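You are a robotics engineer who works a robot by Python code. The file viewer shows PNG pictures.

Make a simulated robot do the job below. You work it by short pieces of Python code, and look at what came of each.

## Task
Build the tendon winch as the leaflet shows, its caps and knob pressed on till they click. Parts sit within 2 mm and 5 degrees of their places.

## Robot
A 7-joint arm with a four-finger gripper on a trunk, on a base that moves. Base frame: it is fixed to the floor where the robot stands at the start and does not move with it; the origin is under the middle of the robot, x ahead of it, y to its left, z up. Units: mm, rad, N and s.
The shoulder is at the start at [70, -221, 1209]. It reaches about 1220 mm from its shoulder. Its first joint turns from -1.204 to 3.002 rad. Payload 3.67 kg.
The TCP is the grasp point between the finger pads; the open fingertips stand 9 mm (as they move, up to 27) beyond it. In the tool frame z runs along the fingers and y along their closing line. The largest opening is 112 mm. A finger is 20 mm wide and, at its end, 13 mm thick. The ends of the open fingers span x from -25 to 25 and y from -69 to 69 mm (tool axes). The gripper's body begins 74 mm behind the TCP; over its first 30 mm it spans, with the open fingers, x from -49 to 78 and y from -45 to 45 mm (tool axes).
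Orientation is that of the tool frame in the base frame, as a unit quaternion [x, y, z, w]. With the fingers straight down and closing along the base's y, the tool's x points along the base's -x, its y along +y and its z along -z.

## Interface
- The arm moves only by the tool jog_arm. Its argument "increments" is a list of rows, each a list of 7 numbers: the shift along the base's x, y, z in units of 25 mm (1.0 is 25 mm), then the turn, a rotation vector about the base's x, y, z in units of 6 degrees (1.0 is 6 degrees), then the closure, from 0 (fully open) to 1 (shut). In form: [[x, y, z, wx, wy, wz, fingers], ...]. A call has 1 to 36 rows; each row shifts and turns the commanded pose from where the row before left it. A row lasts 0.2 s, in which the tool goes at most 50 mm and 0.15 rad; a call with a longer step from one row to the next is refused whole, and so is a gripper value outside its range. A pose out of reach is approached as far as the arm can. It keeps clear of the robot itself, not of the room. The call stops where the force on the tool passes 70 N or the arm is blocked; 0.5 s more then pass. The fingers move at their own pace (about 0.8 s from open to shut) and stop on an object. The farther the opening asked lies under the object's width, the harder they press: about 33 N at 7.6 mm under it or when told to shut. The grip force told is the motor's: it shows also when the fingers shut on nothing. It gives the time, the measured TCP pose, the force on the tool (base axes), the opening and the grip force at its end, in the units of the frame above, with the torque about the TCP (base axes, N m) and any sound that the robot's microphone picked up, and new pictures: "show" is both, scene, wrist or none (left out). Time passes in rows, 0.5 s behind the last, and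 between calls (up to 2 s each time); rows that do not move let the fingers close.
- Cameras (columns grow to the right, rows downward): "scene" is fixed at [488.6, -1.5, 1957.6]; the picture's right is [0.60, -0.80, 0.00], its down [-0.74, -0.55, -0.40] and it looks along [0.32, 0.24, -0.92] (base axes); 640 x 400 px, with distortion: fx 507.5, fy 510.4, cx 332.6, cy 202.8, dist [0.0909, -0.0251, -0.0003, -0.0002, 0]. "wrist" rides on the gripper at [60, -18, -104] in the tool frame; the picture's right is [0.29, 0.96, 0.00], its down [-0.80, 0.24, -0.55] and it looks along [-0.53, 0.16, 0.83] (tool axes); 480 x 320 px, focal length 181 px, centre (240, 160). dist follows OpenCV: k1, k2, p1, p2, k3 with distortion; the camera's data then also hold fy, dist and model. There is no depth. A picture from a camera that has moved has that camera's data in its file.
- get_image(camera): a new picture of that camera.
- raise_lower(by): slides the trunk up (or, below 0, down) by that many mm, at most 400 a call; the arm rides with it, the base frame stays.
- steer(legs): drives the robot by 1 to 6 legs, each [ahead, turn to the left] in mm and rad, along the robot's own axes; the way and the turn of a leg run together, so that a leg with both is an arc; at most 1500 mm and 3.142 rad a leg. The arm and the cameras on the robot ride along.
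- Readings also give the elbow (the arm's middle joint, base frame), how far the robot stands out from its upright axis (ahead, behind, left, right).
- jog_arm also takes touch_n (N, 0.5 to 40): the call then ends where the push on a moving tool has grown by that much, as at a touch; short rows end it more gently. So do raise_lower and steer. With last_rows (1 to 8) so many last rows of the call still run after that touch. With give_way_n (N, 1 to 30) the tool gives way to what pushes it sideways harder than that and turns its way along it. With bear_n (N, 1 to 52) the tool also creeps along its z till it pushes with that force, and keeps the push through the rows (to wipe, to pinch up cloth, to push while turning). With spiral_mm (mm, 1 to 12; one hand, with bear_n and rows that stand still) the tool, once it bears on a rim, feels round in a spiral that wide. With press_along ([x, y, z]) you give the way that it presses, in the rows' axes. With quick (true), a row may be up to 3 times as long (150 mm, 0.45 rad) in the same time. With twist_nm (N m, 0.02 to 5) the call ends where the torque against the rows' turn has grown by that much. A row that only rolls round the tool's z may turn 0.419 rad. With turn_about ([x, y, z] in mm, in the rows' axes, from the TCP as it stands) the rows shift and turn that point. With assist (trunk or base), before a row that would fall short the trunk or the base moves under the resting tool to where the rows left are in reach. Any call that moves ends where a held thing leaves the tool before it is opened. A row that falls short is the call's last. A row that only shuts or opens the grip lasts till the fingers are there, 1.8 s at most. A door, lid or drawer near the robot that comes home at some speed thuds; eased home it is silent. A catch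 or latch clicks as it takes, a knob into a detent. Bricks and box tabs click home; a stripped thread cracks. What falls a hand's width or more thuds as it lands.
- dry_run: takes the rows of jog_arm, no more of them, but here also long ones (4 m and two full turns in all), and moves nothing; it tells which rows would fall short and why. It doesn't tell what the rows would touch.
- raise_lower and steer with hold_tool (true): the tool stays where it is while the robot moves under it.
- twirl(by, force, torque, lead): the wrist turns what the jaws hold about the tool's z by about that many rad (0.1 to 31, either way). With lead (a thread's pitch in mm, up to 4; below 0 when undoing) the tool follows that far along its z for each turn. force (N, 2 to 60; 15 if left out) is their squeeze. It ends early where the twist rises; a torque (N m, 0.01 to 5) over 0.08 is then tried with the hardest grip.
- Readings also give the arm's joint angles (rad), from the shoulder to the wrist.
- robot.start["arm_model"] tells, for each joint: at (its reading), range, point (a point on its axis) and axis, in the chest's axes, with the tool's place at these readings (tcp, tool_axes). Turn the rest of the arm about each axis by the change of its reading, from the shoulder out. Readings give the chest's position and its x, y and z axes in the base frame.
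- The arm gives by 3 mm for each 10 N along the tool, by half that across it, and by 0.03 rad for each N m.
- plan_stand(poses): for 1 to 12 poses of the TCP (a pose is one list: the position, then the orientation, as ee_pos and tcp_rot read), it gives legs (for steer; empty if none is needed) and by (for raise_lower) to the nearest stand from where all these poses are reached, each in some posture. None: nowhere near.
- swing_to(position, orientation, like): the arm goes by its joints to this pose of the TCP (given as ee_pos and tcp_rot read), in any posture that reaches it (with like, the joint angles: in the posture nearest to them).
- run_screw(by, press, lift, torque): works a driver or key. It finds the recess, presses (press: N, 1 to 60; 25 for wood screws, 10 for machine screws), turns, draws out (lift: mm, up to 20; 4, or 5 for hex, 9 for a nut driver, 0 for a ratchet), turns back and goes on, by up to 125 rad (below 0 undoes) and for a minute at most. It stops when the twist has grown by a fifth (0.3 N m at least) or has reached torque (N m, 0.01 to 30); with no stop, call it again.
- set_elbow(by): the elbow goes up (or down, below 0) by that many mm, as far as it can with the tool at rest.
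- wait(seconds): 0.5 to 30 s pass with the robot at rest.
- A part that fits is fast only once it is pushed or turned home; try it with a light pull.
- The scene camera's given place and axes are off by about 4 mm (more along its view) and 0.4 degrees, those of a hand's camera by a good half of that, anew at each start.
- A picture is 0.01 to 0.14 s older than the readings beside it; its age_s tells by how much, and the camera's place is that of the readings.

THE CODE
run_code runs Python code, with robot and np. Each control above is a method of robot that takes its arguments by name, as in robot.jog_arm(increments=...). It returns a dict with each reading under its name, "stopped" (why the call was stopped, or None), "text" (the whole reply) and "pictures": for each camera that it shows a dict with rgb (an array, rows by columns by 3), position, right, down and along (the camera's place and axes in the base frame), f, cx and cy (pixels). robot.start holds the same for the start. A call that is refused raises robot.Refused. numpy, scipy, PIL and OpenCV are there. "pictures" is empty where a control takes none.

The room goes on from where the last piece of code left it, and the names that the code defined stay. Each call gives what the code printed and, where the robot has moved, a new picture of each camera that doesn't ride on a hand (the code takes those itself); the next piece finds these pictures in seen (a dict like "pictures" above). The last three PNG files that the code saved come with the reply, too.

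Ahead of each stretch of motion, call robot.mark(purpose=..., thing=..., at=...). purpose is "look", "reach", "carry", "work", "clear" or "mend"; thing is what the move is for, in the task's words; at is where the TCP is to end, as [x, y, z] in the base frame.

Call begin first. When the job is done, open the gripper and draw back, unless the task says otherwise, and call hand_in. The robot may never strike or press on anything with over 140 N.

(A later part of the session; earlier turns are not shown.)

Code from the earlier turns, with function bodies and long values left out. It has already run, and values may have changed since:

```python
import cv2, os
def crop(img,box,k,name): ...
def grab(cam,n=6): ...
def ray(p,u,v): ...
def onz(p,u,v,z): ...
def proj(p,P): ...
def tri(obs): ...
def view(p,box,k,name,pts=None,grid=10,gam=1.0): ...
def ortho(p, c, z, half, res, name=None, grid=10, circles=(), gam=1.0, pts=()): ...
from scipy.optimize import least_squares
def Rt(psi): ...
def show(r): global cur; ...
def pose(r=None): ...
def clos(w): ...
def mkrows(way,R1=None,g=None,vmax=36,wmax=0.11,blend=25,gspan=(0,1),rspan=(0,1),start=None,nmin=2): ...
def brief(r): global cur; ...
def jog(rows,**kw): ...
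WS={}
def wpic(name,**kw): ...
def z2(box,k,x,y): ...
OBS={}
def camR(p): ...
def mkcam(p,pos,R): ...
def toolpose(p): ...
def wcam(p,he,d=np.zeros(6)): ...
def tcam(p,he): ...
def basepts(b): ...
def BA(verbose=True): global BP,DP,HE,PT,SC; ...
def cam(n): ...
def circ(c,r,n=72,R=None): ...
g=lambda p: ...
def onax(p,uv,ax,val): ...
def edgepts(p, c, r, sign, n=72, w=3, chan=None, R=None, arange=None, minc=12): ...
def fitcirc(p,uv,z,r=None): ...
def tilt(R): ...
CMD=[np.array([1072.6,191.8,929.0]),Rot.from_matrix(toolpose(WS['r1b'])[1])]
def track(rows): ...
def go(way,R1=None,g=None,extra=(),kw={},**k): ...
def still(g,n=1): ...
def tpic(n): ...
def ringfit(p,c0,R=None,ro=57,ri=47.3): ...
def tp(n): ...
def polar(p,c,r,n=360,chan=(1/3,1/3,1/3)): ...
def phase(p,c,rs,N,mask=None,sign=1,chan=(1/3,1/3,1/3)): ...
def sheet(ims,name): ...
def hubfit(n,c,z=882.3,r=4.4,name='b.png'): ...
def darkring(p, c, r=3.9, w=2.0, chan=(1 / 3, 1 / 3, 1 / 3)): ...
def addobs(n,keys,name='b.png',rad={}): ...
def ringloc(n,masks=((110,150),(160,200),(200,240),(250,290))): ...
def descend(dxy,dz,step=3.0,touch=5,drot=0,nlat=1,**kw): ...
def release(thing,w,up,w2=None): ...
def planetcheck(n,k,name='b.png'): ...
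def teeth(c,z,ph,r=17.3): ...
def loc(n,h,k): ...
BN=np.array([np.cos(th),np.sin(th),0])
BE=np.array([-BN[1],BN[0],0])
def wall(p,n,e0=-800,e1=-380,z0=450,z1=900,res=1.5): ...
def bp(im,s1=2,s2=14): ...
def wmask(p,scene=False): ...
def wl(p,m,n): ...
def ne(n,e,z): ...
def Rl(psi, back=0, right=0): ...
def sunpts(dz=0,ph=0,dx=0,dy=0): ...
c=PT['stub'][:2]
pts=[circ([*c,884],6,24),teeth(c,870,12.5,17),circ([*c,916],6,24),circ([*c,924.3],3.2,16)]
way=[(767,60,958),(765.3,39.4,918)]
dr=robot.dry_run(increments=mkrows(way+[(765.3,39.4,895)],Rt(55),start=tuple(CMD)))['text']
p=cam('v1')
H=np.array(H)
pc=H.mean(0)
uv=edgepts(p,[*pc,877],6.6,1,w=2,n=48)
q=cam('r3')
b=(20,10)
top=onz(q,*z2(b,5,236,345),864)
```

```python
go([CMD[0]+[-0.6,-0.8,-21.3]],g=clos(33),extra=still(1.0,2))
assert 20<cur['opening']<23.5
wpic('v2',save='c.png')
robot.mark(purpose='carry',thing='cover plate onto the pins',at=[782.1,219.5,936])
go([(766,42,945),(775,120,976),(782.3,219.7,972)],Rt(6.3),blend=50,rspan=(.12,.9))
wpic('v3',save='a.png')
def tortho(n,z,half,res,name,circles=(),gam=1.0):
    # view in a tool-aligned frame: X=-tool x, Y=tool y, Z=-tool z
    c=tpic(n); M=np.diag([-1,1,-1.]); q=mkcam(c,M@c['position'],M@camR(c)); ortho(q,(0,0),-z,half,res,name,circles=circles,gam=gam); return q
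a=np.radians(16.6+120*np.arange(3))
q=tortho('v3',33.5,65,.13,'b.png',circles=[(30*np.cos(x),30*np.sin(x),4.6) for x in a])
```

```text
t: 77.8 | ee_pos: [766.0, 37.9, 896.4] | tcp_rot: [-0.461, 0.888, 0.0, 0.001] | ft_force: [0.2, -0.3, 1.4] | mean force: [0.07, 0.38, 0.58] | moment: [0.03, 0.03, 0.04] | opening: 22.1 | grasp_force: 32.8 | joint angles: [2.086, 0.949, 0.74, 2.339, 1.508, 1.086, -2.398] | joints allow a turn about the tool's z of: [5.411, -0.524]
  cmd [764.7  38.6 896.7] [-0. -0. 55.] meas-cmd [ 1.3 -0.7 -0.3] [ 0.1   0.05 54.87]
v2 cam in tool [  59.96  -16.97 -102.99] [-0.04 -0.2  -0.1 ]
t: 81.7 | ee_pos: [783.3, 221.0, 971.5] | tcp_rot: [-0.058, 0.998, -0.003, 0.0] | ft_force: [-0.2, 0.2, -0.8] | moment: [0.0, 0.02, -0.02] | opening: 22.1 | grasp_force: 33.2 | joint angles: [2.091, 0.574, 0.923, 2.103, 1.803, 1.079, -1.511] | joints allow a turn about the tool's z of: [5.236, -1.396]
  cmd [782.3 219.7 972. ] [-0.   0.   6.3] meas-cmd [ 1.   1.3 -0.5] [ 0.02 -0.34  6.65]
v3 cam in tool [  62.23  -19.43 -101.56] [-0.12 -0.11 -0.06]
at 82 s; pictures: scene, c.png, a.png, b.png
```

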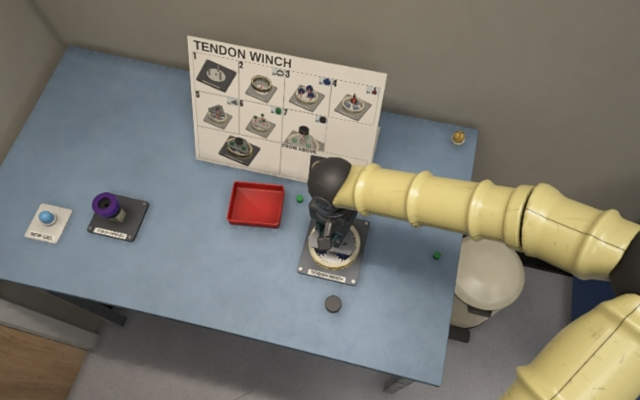

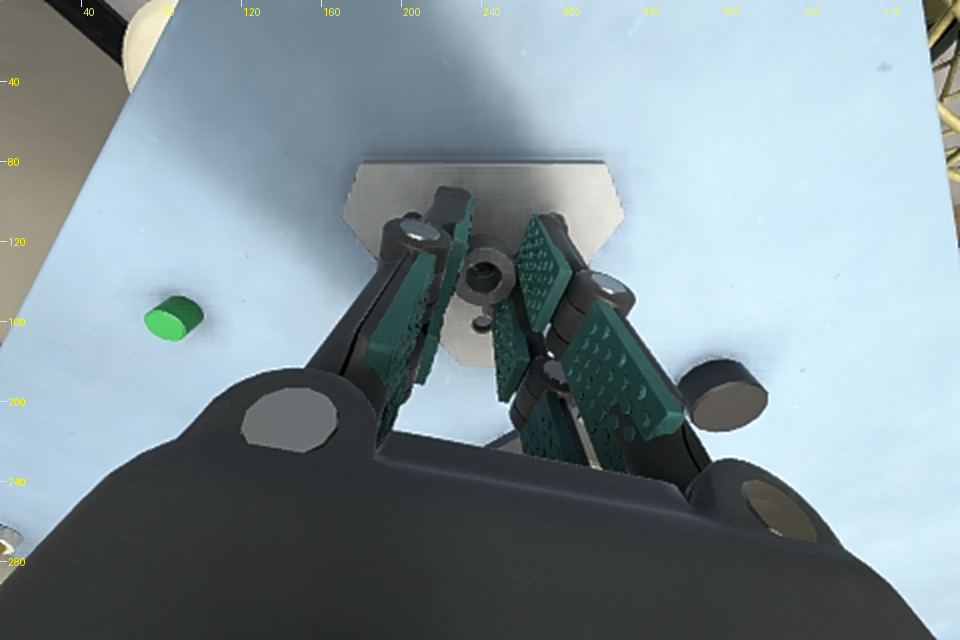

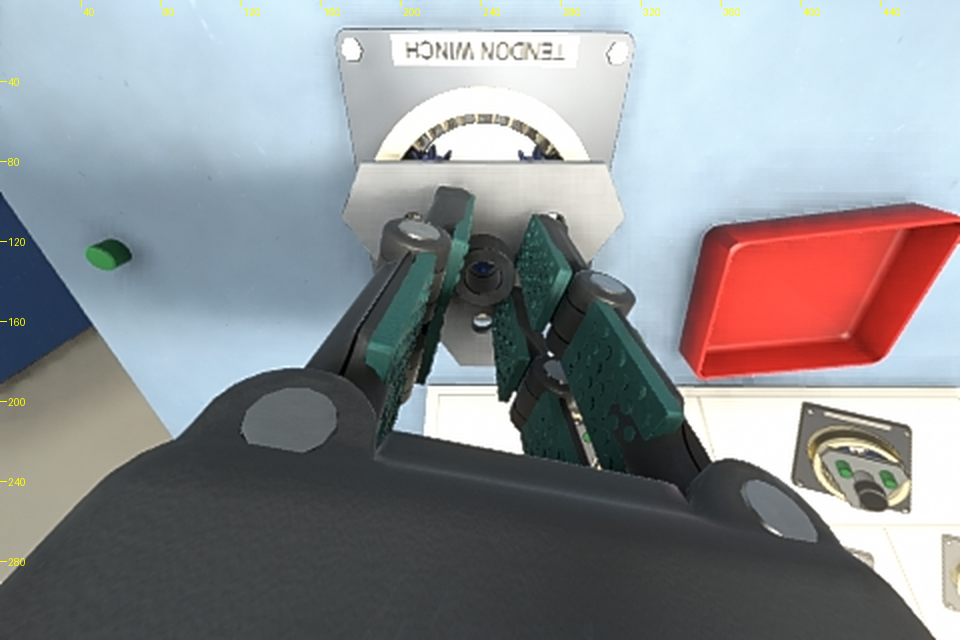

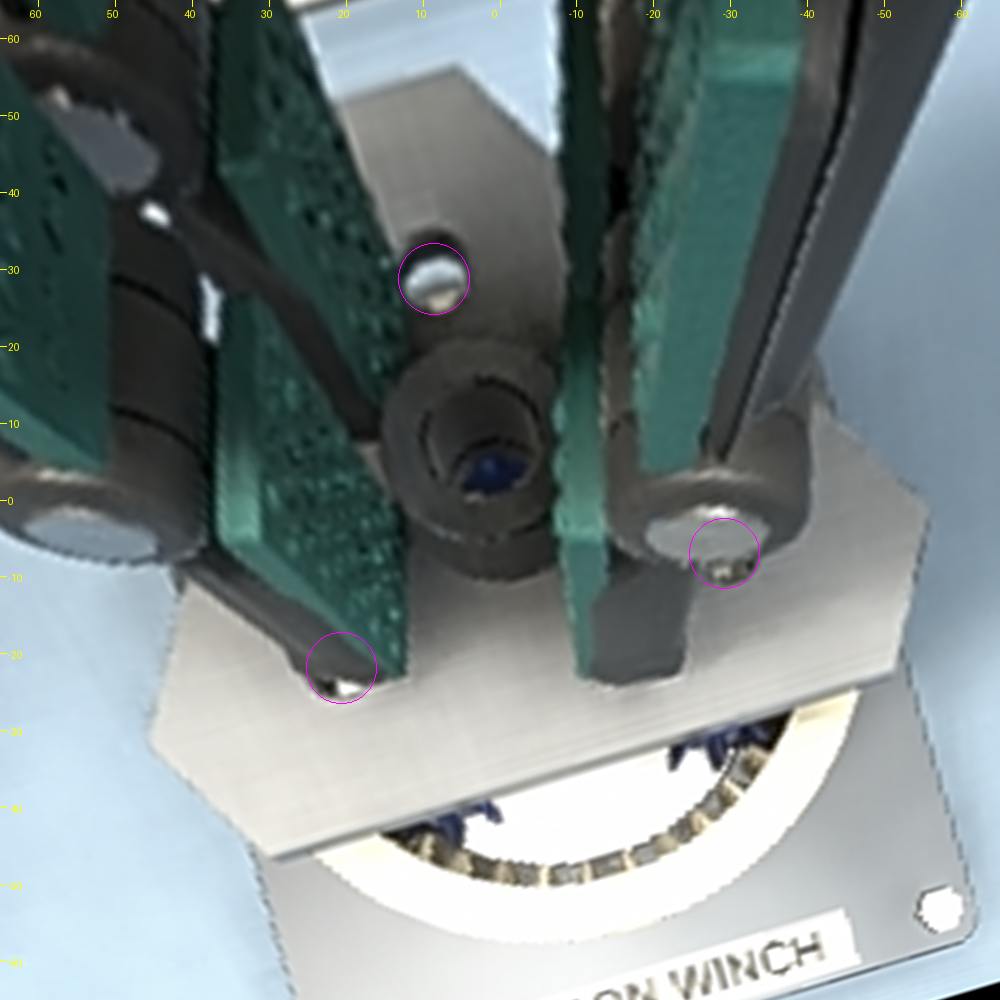

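```python
def edgeangle(n):
    img=WS[n]['rgb'].mean(2); us=np.r_[np.arange(184,199),np.arange(228,256),np.arange(284,299)]; pts=[]
    c=tpic(n); M=np.diag([-1,1,-1.]); q=mkcam(c,M@c['position'],M@camR(c))
    for u in us:
        col=img[76:86,u]; i=np.argmin(col[1:-1])+1; v=76+i+0.5*(col[i-1]-col[i+1])/(col[i-1]-2*col[i]+col[i+1]); pts.append(onz(q,u,v,-34)[:2])
    pts=np.array(pts); k=np.polyfit(pts[:,1],pts[:,0],1); return -np.degrees(np.arctan(k[0])),q
ang,q=edgeangle('v3'); print(ang,edgeangle('v2')[0])
for z in(17,18): print(fitcirc(q,edgepts(mkcam(WS['v2'],q['position'],camR(q)),[0,0,-z],6.5,1,w=1.5,n=36,minc=5),-z))
addobs('v3',['bNR','bNL'],name='a.png'); d=loc('v3',37.5,'stub'); ringloc('v3',((170,230),))
```

```text
16.555234994273288 16.659450717993153
(array([-0.31, -0.18,  6.31]), 36, 0.12)
(array([0.17, 0.02, 6.37]), 36, 0.13)
bNR [175.08, 24.24] [-0.6, 0.0, 9.4]
bNL [308.83, 26.25] [-0.3, 0.1, 6.7]
tool [782.36 220.12 970.74] [ 0.09 -0.21  6.71] tool-cmd [ 0.06  0.42 -1.26] bottom [782.42 219.98 933.24] to target [ -0.35  -0.45 -54.43] dp [ 0.28  0.03  0.01  0.   -0.03  0.05] he [-2.22 -0.72  2.74 -0.01 -0.1  -0.02]
resid [[-0.0, 0.2], [-0.0, -0.1]]
ring (array([783.02, 219.79,  48.32]), 23, 0.15) [(7.1, 11.7)]
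at 82 s; pictures: a.png
```

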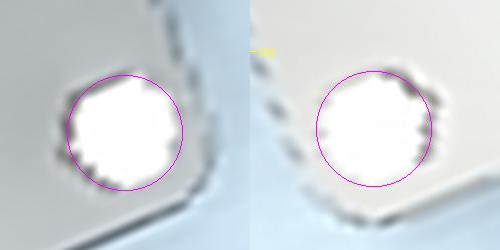

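```python
r=descend((-0.4,-0.45),-34.5,step=2.7,touch=4,drot=-0.4)
wpic('v4',save='a.png'); addobs('v4',['bNR','bNL'],name='/tmp/v/x.jpg'); d=loc('v4',37.5,'stub')
view(WS['v4'],(190,80,300,190),9,'b.png',gam=.7)
```

```text
t: 84.6 | ee_pos: [781.7, 218.9, 945.7] | tcp_rot: [-0.054, 0.999, -0.001, -0.001] | ft_force: [-0.4, 1.3, 0.6] | moment: [0.08, 0.04, 0.03] | opening: 22.1 | grasp_force: 32.6 | joint angles: [2.059, 0.567, 0.901, 2.103, 1.761, 1.045, -1.484] | joints allow a turn about the tool's z of: [5.236, -1.396] | stopped in row 12: the force on the tool changed by as much as was asked; the commanded pose now lies on the row's line, as far along as the tool got
  cmd [781.9 219.2 945.7] [-0.   0.   5.9]
v4 cam in tool [  61.64  -16.57 -102.04] [-0.1  -0.31 -0.11]
bNR [165.67, 24.86] [-0.7, 0.8, 9.3]
bNL [319.14, 25.64] [-0.6, 1.0, 8.0]
tool [781.21 218.93 945.19] [ 0.17 -0.05  6.3 ] tool-cmd [-0.69 -0.32 -0.51] bottom [781.32 218.9  907.69] to target [  0.77   0.71 -28.97] dp [ 0.44 -0.56 -0.08 -0.06 -0.05  0.06] he [-2.26 -0.67  2.85  0.   -0.11 -0.01]
resid [[-0.1, 0.1], [-0.2, -0.0]]
at 85 s; pictures: scene, a.png, b.png
```

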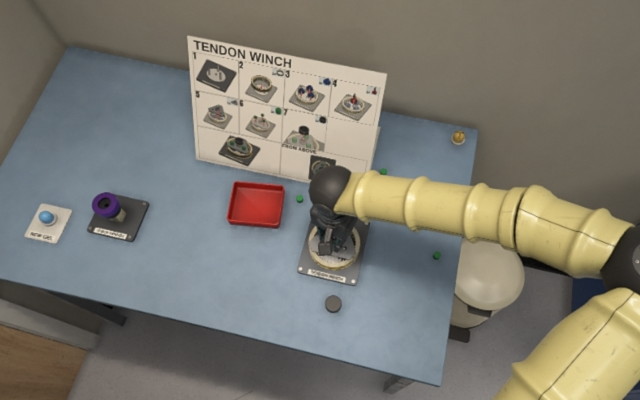

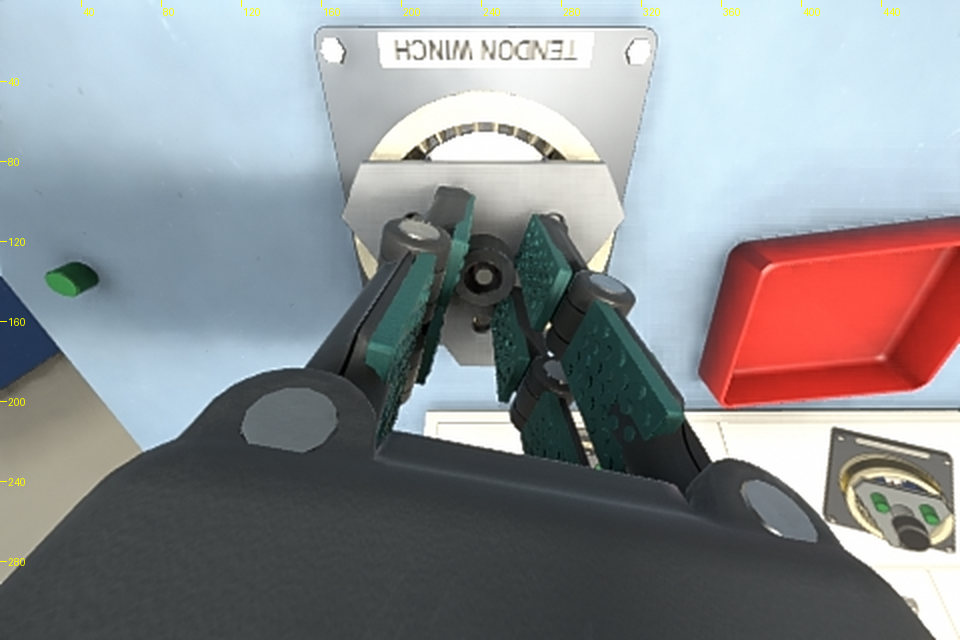

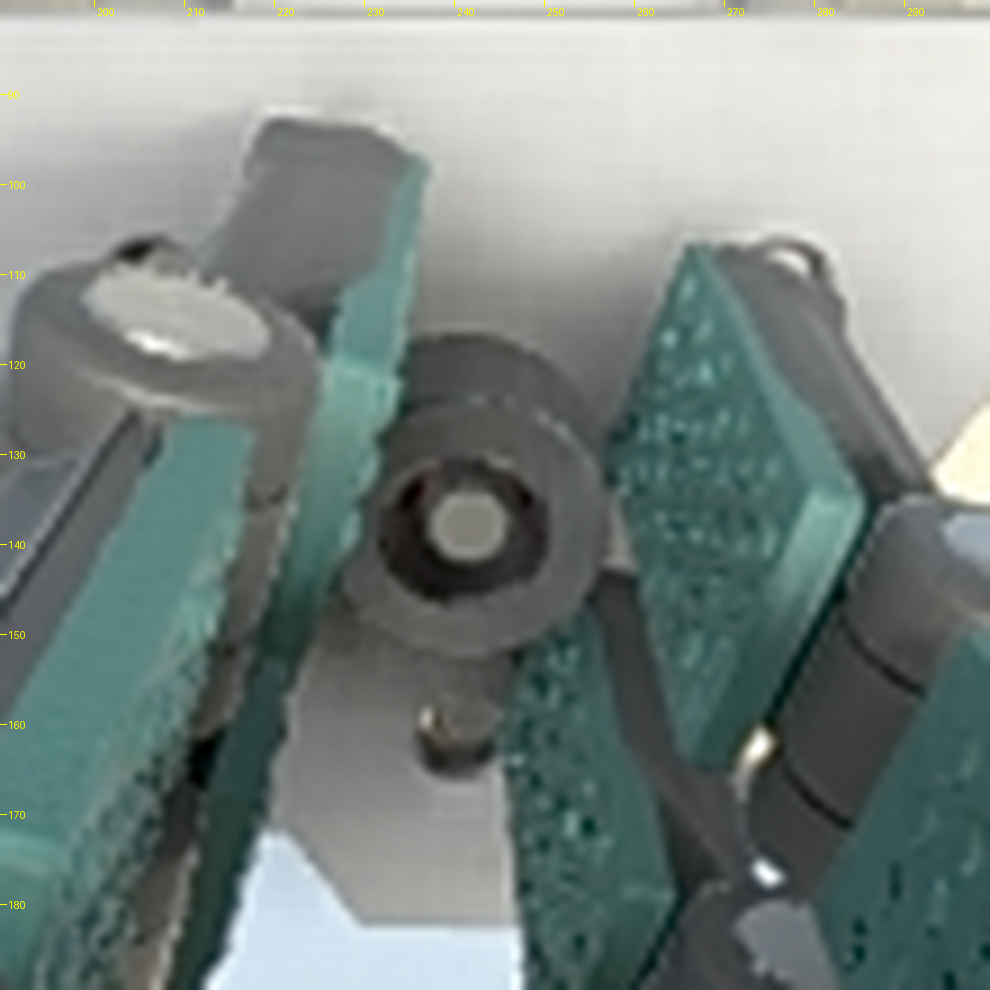

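```python
CMD[0]=np.array([781.2,218.9,945.2])
rows=[[0.6/25,0.55/25,0,0,0,0,1.0]]+[[0,0,-1.8/25,0,0,0,1.0]]*5
r=jog(rows,touch_n=6);track(rows)
wpic('v5',save=None); addobs('v5',['bNR','bNL'],name='/tmp/v/x.jpg'); d=loc('v5',37.5,'stub')
view(WS['v5'],(190,80,300,190),9,'b.png',gam=.7)
```

```text
t: 86.0 | ee_pos: [781.8, 220.4, 938.2] | tcp_rot: [-0.054, 0.999, -0.001, -0.001] | ft_force: [0.2, 1.3, 1.1] | moment: [0.07, 0.07, 0.0] | opening: 22.1 | grasp_force: 33.2 | joint angles: [2.049, 0.562, 0.895, 2.1, 1.752, 1.038, -1.48] | joints allow a turn about the tool's z of: [5.236, -1.396]
v5 cam in tool [  59.27  -18.84 -101.84] [-0.02 -0.11  0.09]
bNR [161.25, 23.57] [0.0, 0.3, 9.3]
bNL [321.93, 24.14] [0.4, 0.5, 7.7]
tool [781.85 219.59 937.54] [-0.08 -0.11  6.13] tool-cmd [0.05 0.14 1.34] bottom [781.8  219.52 900.04] to target [  0.32   0.1  -21.32] dp [-0.2  -0.2  -0.01 -0.01  0.01  0.08] he [-2.26 -0.69  2.88 -0.   -0.11 -0.01]
resid [[-0.0, 0.2], [-0.0, -0.2]]
at 86 s; pictures: scene, b.png
```

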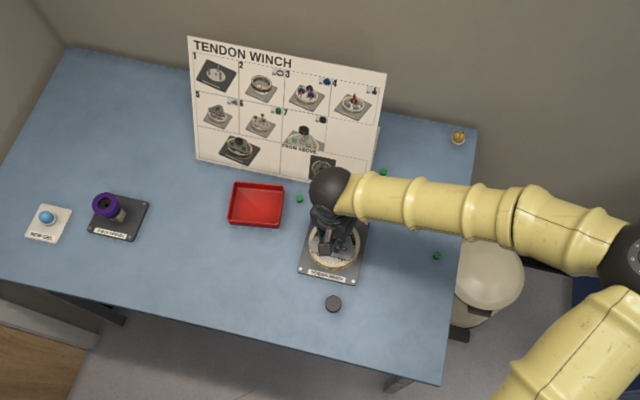

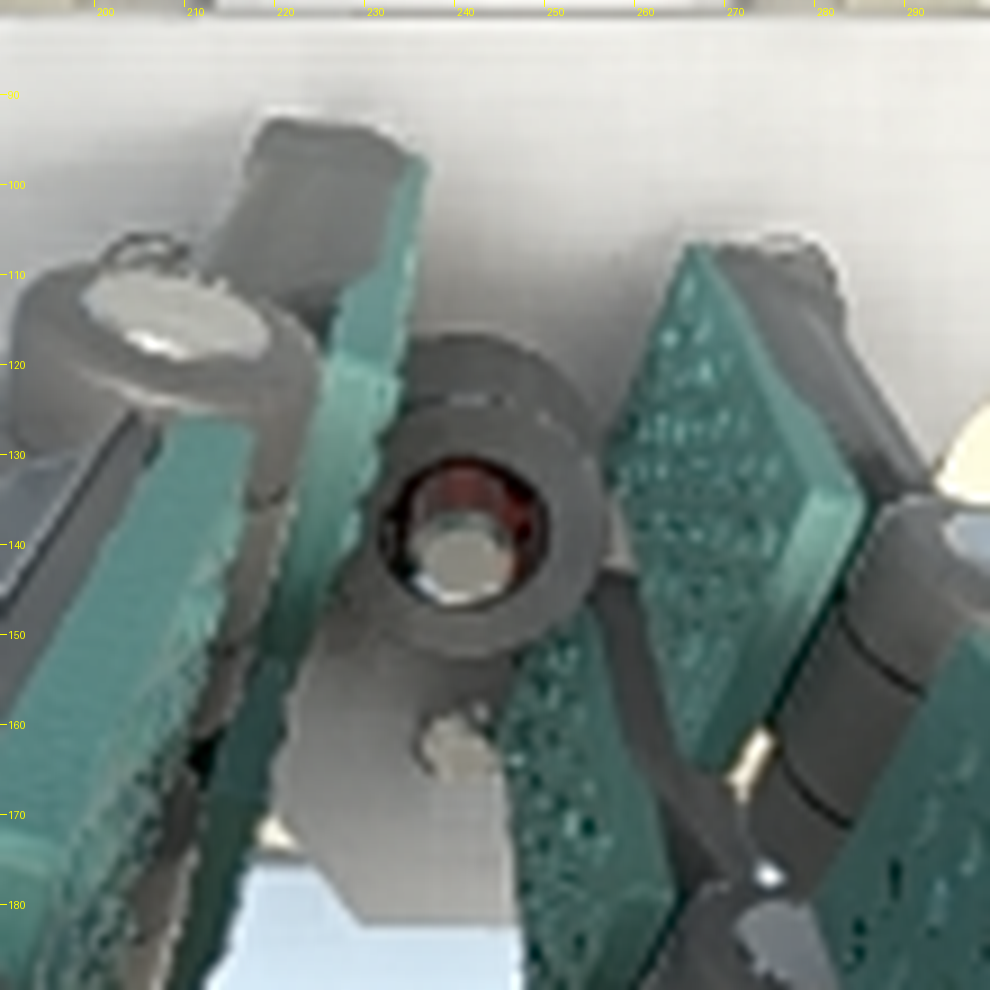

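```python
CMD[0]=np.array([781.8,219.5,937.4])
release('cover plate',32,24,60)
wpic('v6',save='a.png'); addobs('v6',['bNR','bNL'],name='/tmp/v/x.jpg'); d=loc('v6',37.5,'stub')
c=PT['stub'][:2]
pts=[circ([*c,913.3],12,36),circ([*c,898.8],12,36),circ([*c,916],6,24),circ([*c,924.3],3.2,16)]
for k in('pinF','pinL','pinR'): pts+=[circ([*PT[k][:2],898.8],4.6,24)]
view(WS['v6'],(180,60,305,175),9,'b.png',gam=.8,pts=proj(cam('v6'),np.vstack(pts)))
```

```text
t: 87.7 | ee_pos: [783.4, 219.2, 961.4] | tcp_rot: [-0.054, 0.999, 0.001, -0.002] | ft_force: [0.8, 0.1, -1.4] | moment: [0.01, 0.02, -0.01] | opening: 60.1 | grasp_force: 0.1 | joint angles: [2.079, 0.574, 0.915, 2.103, 1.791, 1.061, -1.499] | joints allow a turn about the tool's z of: [5.236, -1.396]
v6 cam in tool [  59.86  -16.66 -101.71] [-0.03 -0.05 -0.1 ]
bNR [170.54, 25.08] [0.9, 0.0, 9.2]
bNL [311.67, 25.0] [0.4, 0.1, 7.2]
tool [782.69 219.63 960.53] [-0.28  0.12  6.17] tool-cmd [ 0.89  0.13 -0.87] bottom [782.51 219.7  923.04] to target [ -0.38  -0.08 -44.29] dp [-0.44 -0.12 -0.12 -0.01  0.03 -0.07] he [-2.27 -0.68  2.88 -0.   -0.11 -0.01]
resid [[0.1, -0.3], [-0.1, 0.1]]
at 88 s; pictures: scene, a.png, b.png
```

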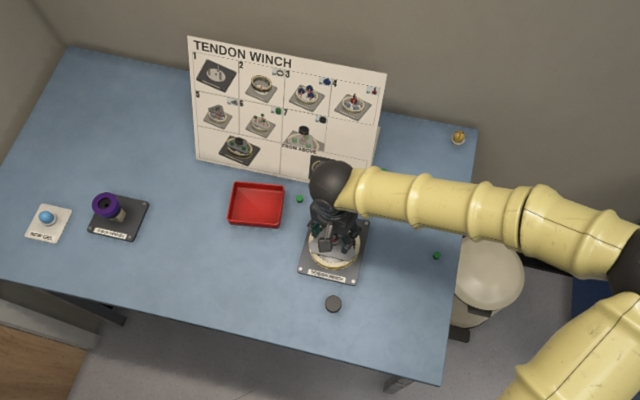

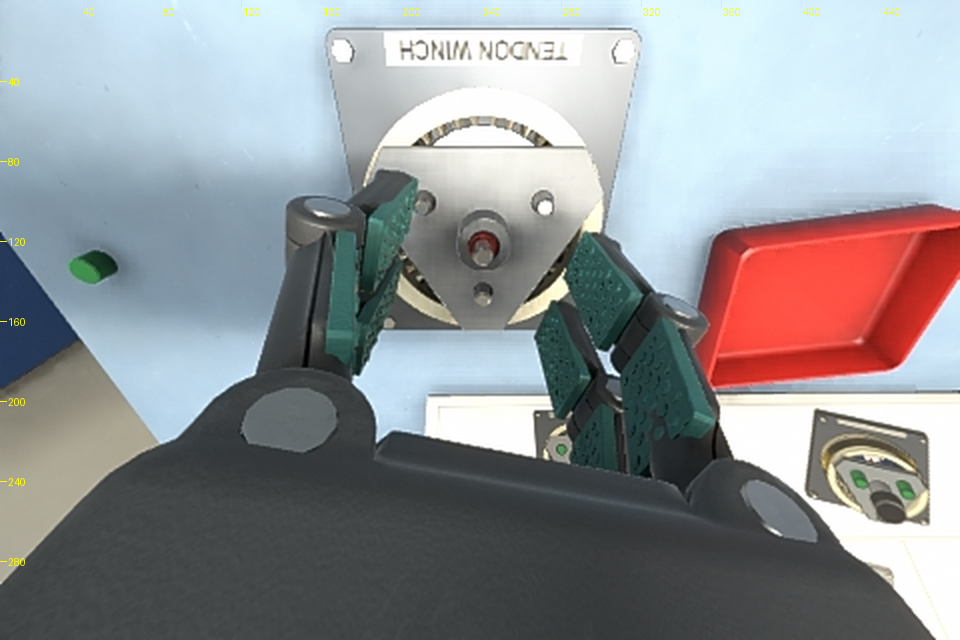

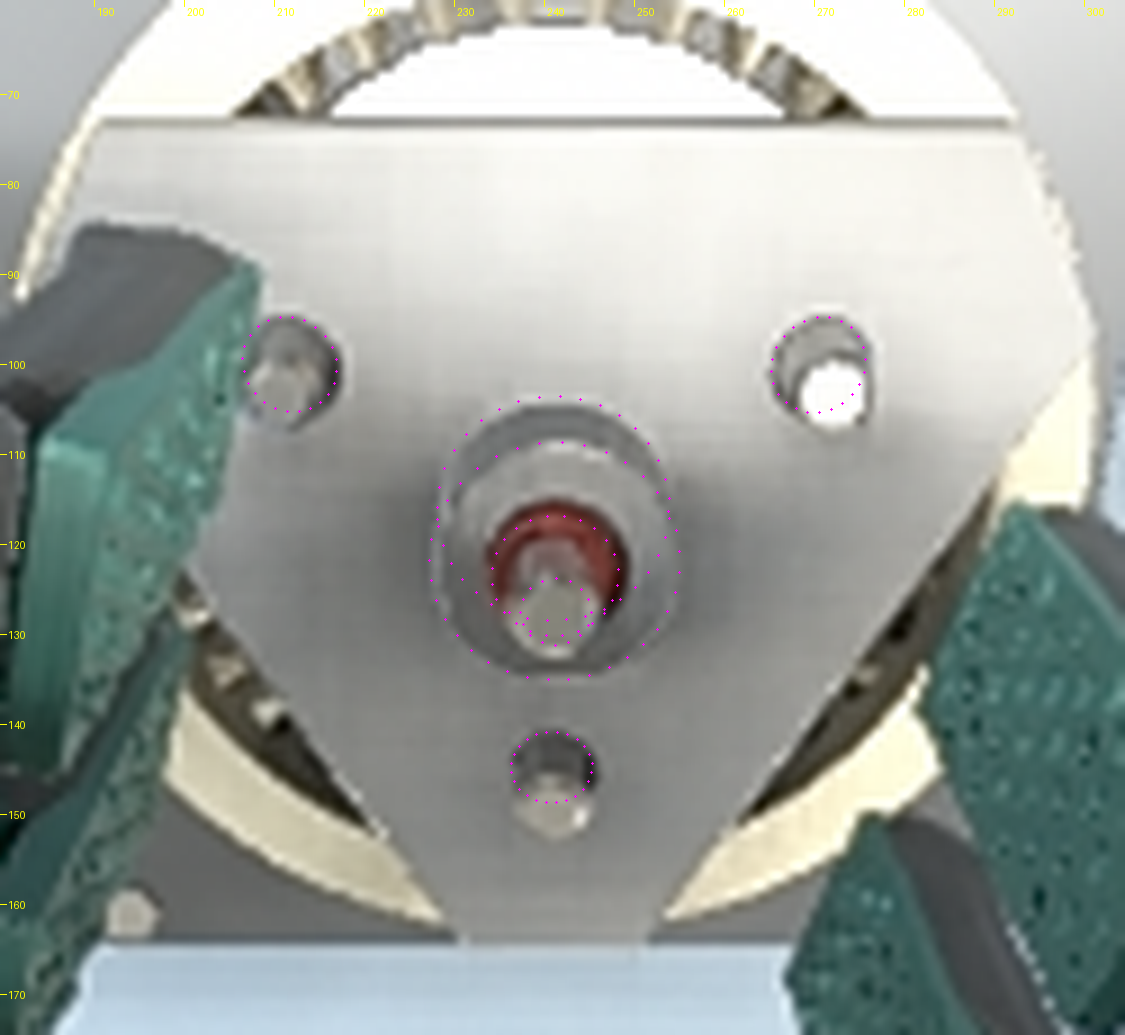

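```python
def capfit(p,c,r=8,h=13,z0=859,free=False,w=2.5):
    # fit the silhouette of an upright green cylinder
    img=np.asarray(p['rgb'],np.float32); s=img.sum(2)+30
    g=((img[...,1]-.5*img[...,0]-.5*img[...,2])/s*600).astype(np.float32)
    x=np.array([c[0],c[1],r,h],float)
    def hull(x):
        uv=proj(p,np.r_[circ([x[0],x[1],z0],x[2],90),circ([x[0],x[1],z0+x[3]],x[2],90)]); return cv2.convexHull(uv.astype(np.float32))
    H=hull(x)[:,0]; m=H.mean(0); pts=[]
    for a in np.radians(np.arange(0,360,8)):
        d=np.array([np.cos(a),np.sin(a)]); rr=np.arange(0,30,.1); uv=(m+np.outer(rr,d)).astype(np.float32)
        v=cv2.remap(g,uv[None,:,0],uv[None,:,1],cv2.INTER_LINEAR)[0]; l=cv2.remap(np.log(img[...,2]+img[...,0]+20),uv[None,:,0],uv[None,:,1],cv2.INTER_CUBIC)[0]
        i=np.argmax(v<25)
        if i<5: continue
        gr=np.gradient(cv2.GaussianBlur(l[None],(0,0),3)[0]); lo=max(i-25,0); j=lo+np.argmax(gr[lo:i+15]); pts.append(uv[j])
    def f(y):
        xx=y if free else np.r_[y,r,h]; Hh=hull(xx); return np.array([cv2.pointPolygonTest(Hh,(float(u),float(v)),True) for u,v in pts])
    so=least_squares(f,x if free else x[:2],diff_step=None,jac=lambda y:np.array([(f(y+e*.05)-f(y-e*.05))/.1 for e in np.eye(len(y))]).T,loss='cauchy',f_scale=.4)
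    return so.x.round(2),round(float(np.median(abs(so.fun))),2)
for n in('v1','v2','a3','p2','r3','p3','s3','v3'): print('g3',n,capfit(cam(n),(901.1,20.6),free=True),capfit(cam(n),(901.1,20.6)))
for n in('a1','p3','p4'): print('g1',n,capfit(cam(n),(826,352)))
for n in('r1b','r2'): print('g2',n,capfit(cam(n),(1003,235)))
ortho(cam('p3'),(820,360),884,80,.2,'a.png')
L=[onz(cam('s1'),*uv,859) for uv in((330,146.5),(470,148.5))]+[onz(cam('q1'),404,162,859),onz(cam('u2'),326.5,130,859),onz(cam('r2'),354,172.5,859),onz(cam('v6'),213,197,859)]
for X in L: print((X@BN).round(1),(X@BE).round(1))
view(WS['v2'],(65,140,110,178),18,'b.png',gam=.7,pts=proj(cam('v2'),np.r_[circ([901.1,20.6,859],8,24),circ([901.1,20.6,872],8,24)]))
tc=tpic('v2')
for uv in((200,216),(335,242)): print('body edge',onax(tc,uv,2,-74).round(1))
```

```text
g3 v1 (array([902.42,  20.23,   7.72,  12.32]), 0.1) (array([902.53,  20.26]), 0.34)
g3 v2 (array([901.98,  21.32,   7.72,  12.42]), 0.08) (array([901.31,  21.33]), 0.53)
g3 a3 (array([901.4 ,  20.52,   7.94,  12.74]), 0.1) (array([901.39,  20.61]), 0.14)
g3 p2 (array([901.42,  21.1 ,   7.81,  12.29]), 0.15) (array([901.38,  21.21]), 0.36)
g3 r3 (array([902.14,  20.66,   7.58,  12.4 ]), 0.08) (array([901.86,  21.44]), 0.4)
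g3 p3 (array([901.25,  20.86,   7.78,  12.24]), 0.08) (array([901.21,  20.94]), 0.31)
g3 s3 (array([900.94,  20.86,   7.71,  12.18]), 0.08) (array([901.06,  20.82]), 0.37)
g3 v3 (array([901.33,  20.88,   7.67,  12.12]), 0.1) (array([901.29,  21.02]), 0.41)
g1 a1 (array([829.23, 355.41]), 0.29)
g1 p3 (array([828.13, 354.86]), 0.27)
g1 p4 (array([828.52, 354.43]), 0.47)
g2 r1b (array([1002.81,  234.47]), 0.2)
g2 r2 (array([1002.95,  233.72]), 0.32)
950.8 -132.1
948.8 10.1
949.8 -141.4
1139.9 -140.0
1141.6 -140.9
949.7 -145.2
body edge [ 23.5 -17.4 -74. ]
body edge [ 23.6  16.7 -74. ]
at 88 s; pictures: a.png, b.png
```

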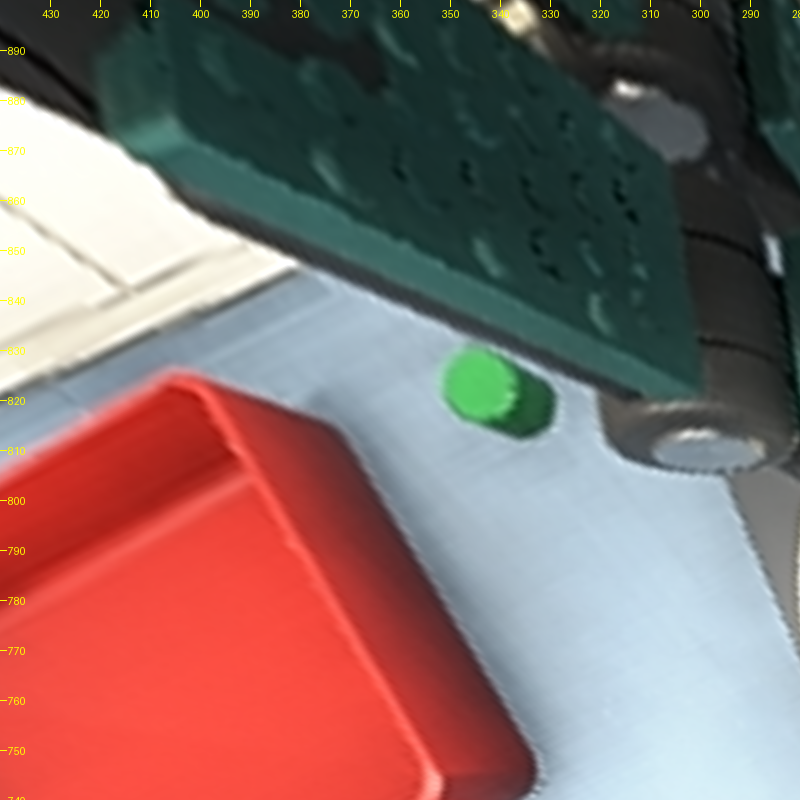

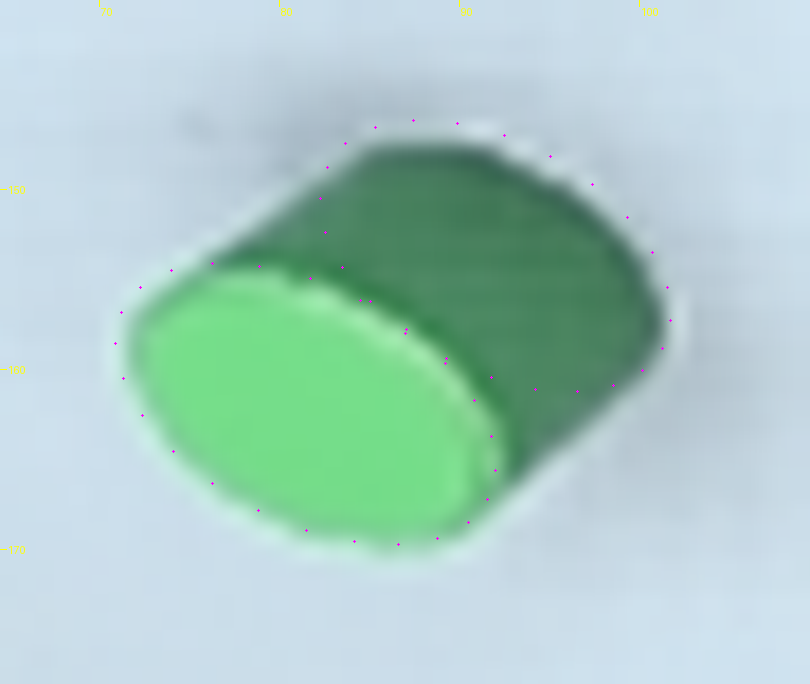

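```python
print('tray corner',tri([(SC,283.8,185.8),(cam('p3'),358,183)]),tri([(SC,279,225),(cam('p3'),370,100)]))
g1=np.array([828.4,354.7,0])
robot.mark(purpose='reach',thing='first green cap',at=(g1+15.5*BN+[0,0,890]).round(1).tolist())
go([g1+10*BN-15*BE+[0,0,955],g1+15.5*BN+[0,0,918]],Rt(23),g=clos(34),blend=50,gspan=(.2,.9))
wpic('c1',save='a.png'); p=cam('c1'); print(capfit(p,g1[:2],r=7.75,h=12.3)); t,R=tp('c1'); print(t,t+R@[15.5,0,50])
ortho(p,(835,370),884,60,.15,'b.png')
```

```text
tray corner (array([822.26959626, 393.60240306, 892.89496791]), [0.56, 0.56]) (array([744.8335909 , 348.23982199, 868.29974332]), [1.99, 1.99])
t: 89.8 | ee_pos: [842.9, 360.1, 916.8] | tcp_rot: [-0.201, 0.98, -0.001, -0.002] | ft_force: [0.0, 0.0, -0.8] | moment: [-0.03, 0.0, 0.0] | opening: 35.9 | grasp_force: 0.0 | joint angles: [1.901, 0.342, 1.0, 1.735, 1.84, 1.093, -1.89] | joints allow a turn about the tool's z of: [5.411, -1.047]
  cmd [842.7 360.7 918. ] [-0.  0. 23.] meas-cmd [ 0.2 -0.6 -1.2] [-0.2  -0.16 23.18]
c1 cam in tool [  60.33  -17.01 -103.02] [-0.04 -0.17  0.02]
(array([827.  , 354.95]), 0.38)
[842.4917852  360.29106106 916.77615299] [828.13806122 354.13925279 866.8124075 ]
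at 90 s; pictures: scene, a.png, b.png
```

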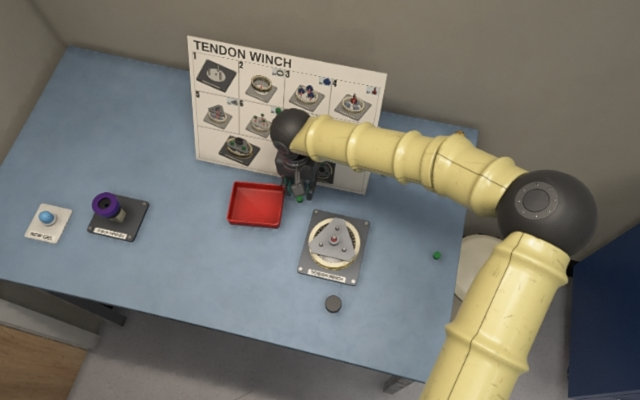

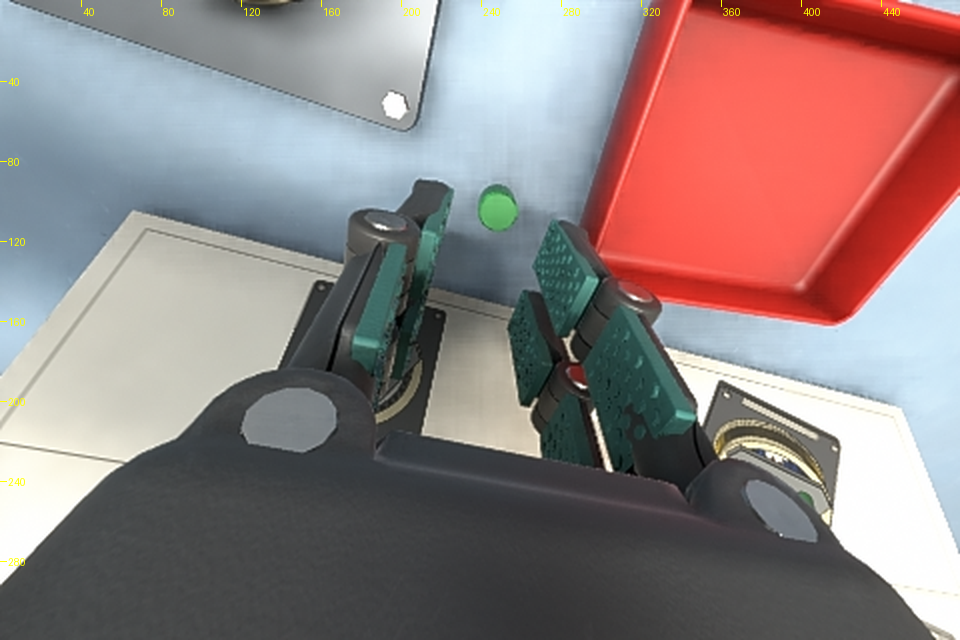

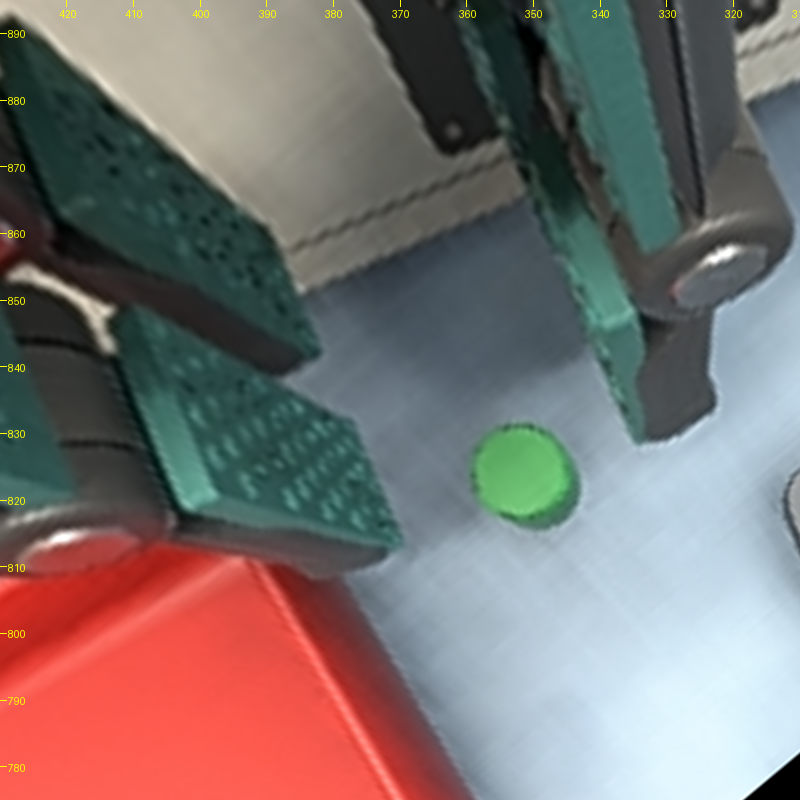

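```python
go([CMD[0]+[-1.1,0.7,-27.0]],g=clos(25),gspan=(0,.5),extra=still(1.0,2))
wpic('c2',save='a.png')
def tq(n):
    c=tpic(n); M=np.diag([-1,1,-1.]); return mkcam(c,M@c['position'],M@camR(c))
view(WS['c2'],(220,90,280,150),16,'b.png',gam=.7,pts=proj(tpic('c2'),np.r_[circ([15.5,0,18.3],8,36),circ([15.5,0,31],8,36)]))
print(tp('c2')[0])
```

```text
t: 91.5 | ee_pos: [842.8, 361.7, 891.0] | tcp_rot: [-0.201, 0.98, -0.001, -0.003] | ft_force: [-0.5, -0.7, 1.0] | mean force: [-0.07, -0.14, -0.34] | moment: [0.01, 0.02, -0.01] | opening: 16.0 | grasp_force: 33.0 | joint angles: [1.869, 0.33, 0.984, 1.724, 1.815, 1.068, -1.881] | joints allow a turn about the tool's z of: [5.411, -1.047]
  cmd [841.6 361.4 891. ] [-0.  0. 23.] meas-cmd [1.2 0.3 0. ] [-0.31 -0.18 23.18]
c2 cam in tool [  61.05  -17.94 -102.21] [ 0.08 -0.23 -0.  ]
[842.31916737 361.2529352  890.58217115]
at 92 s; pictures: scene, a.png, b.png
```

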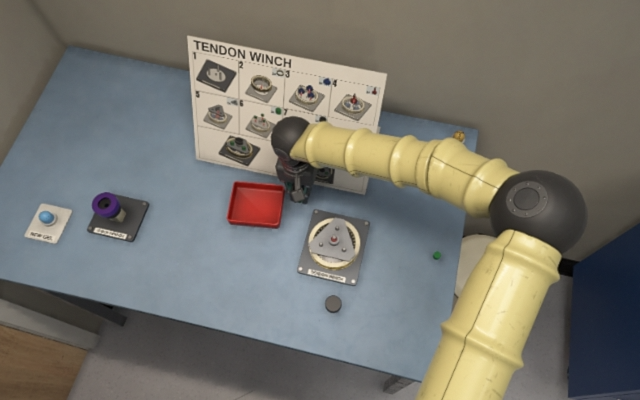

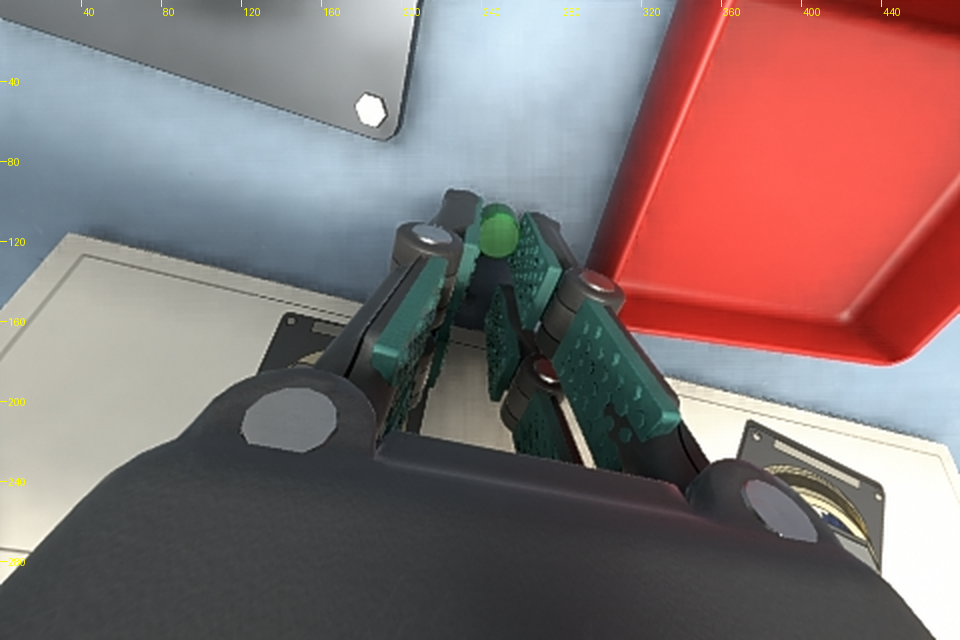

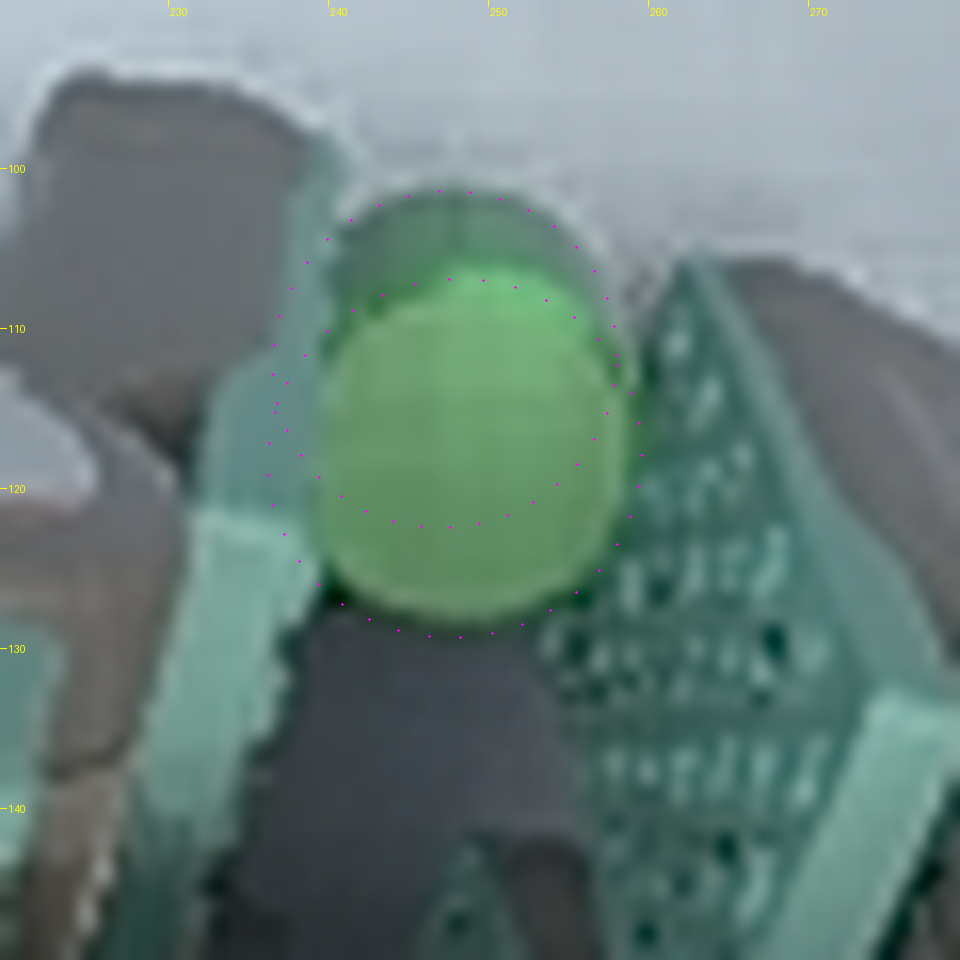

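```python
tg=np.array([*PT['pinF'][:2],0])+15.9*BN
robot.mark(purpose='carry',thing='first green cap onto the far pin',at=(tg+[0,0,940]).round(1).tolist())
go([CMD[0]+[-2,-2,55],tg+[0,8,952],tg+[0,0,943.5]],blend=40)
wpic('c3',save='a.png')
view(WS['c3'],(190,20,310,150),8,'b.png',gam=.8,pts=np.r_[proj(tpic('c3'),np.r_[circ([15.9,0,18.3],8,36),circ([15.9,0,31],8,36)]),proj(cam('c3'),list(PT.values()))])
```

```text
t: 93.6 | ee_pos: [826.6, 235.9, 942.5] | tcp_rot: [-0.201, 0.98, 0.0, -0.001] | ft_force: [-0.7, -0.2, 0.5] | moment: [0.0, -0.03, -0.01] | opening: 16.0 | grasp_force: 32.4 | joint angles: [2.004, 0.565, 0.944, 1.99, 1.777, 1.091, -1.868] | joints allow a turn about the tool's z of: [5.585, -1.047]
  cmd [824.4 237.5 943.5] [-0.  0. 23.] meas-cmd [ 2.2 -1.6 -1. ] [-0.11 -0.02 23.18]
c3 cam in tool [  59.36  -17.7  -102.79] [ 0.03 -0.14 -0.02]
at 94 s; pictures: scene, a.png, b.png
```

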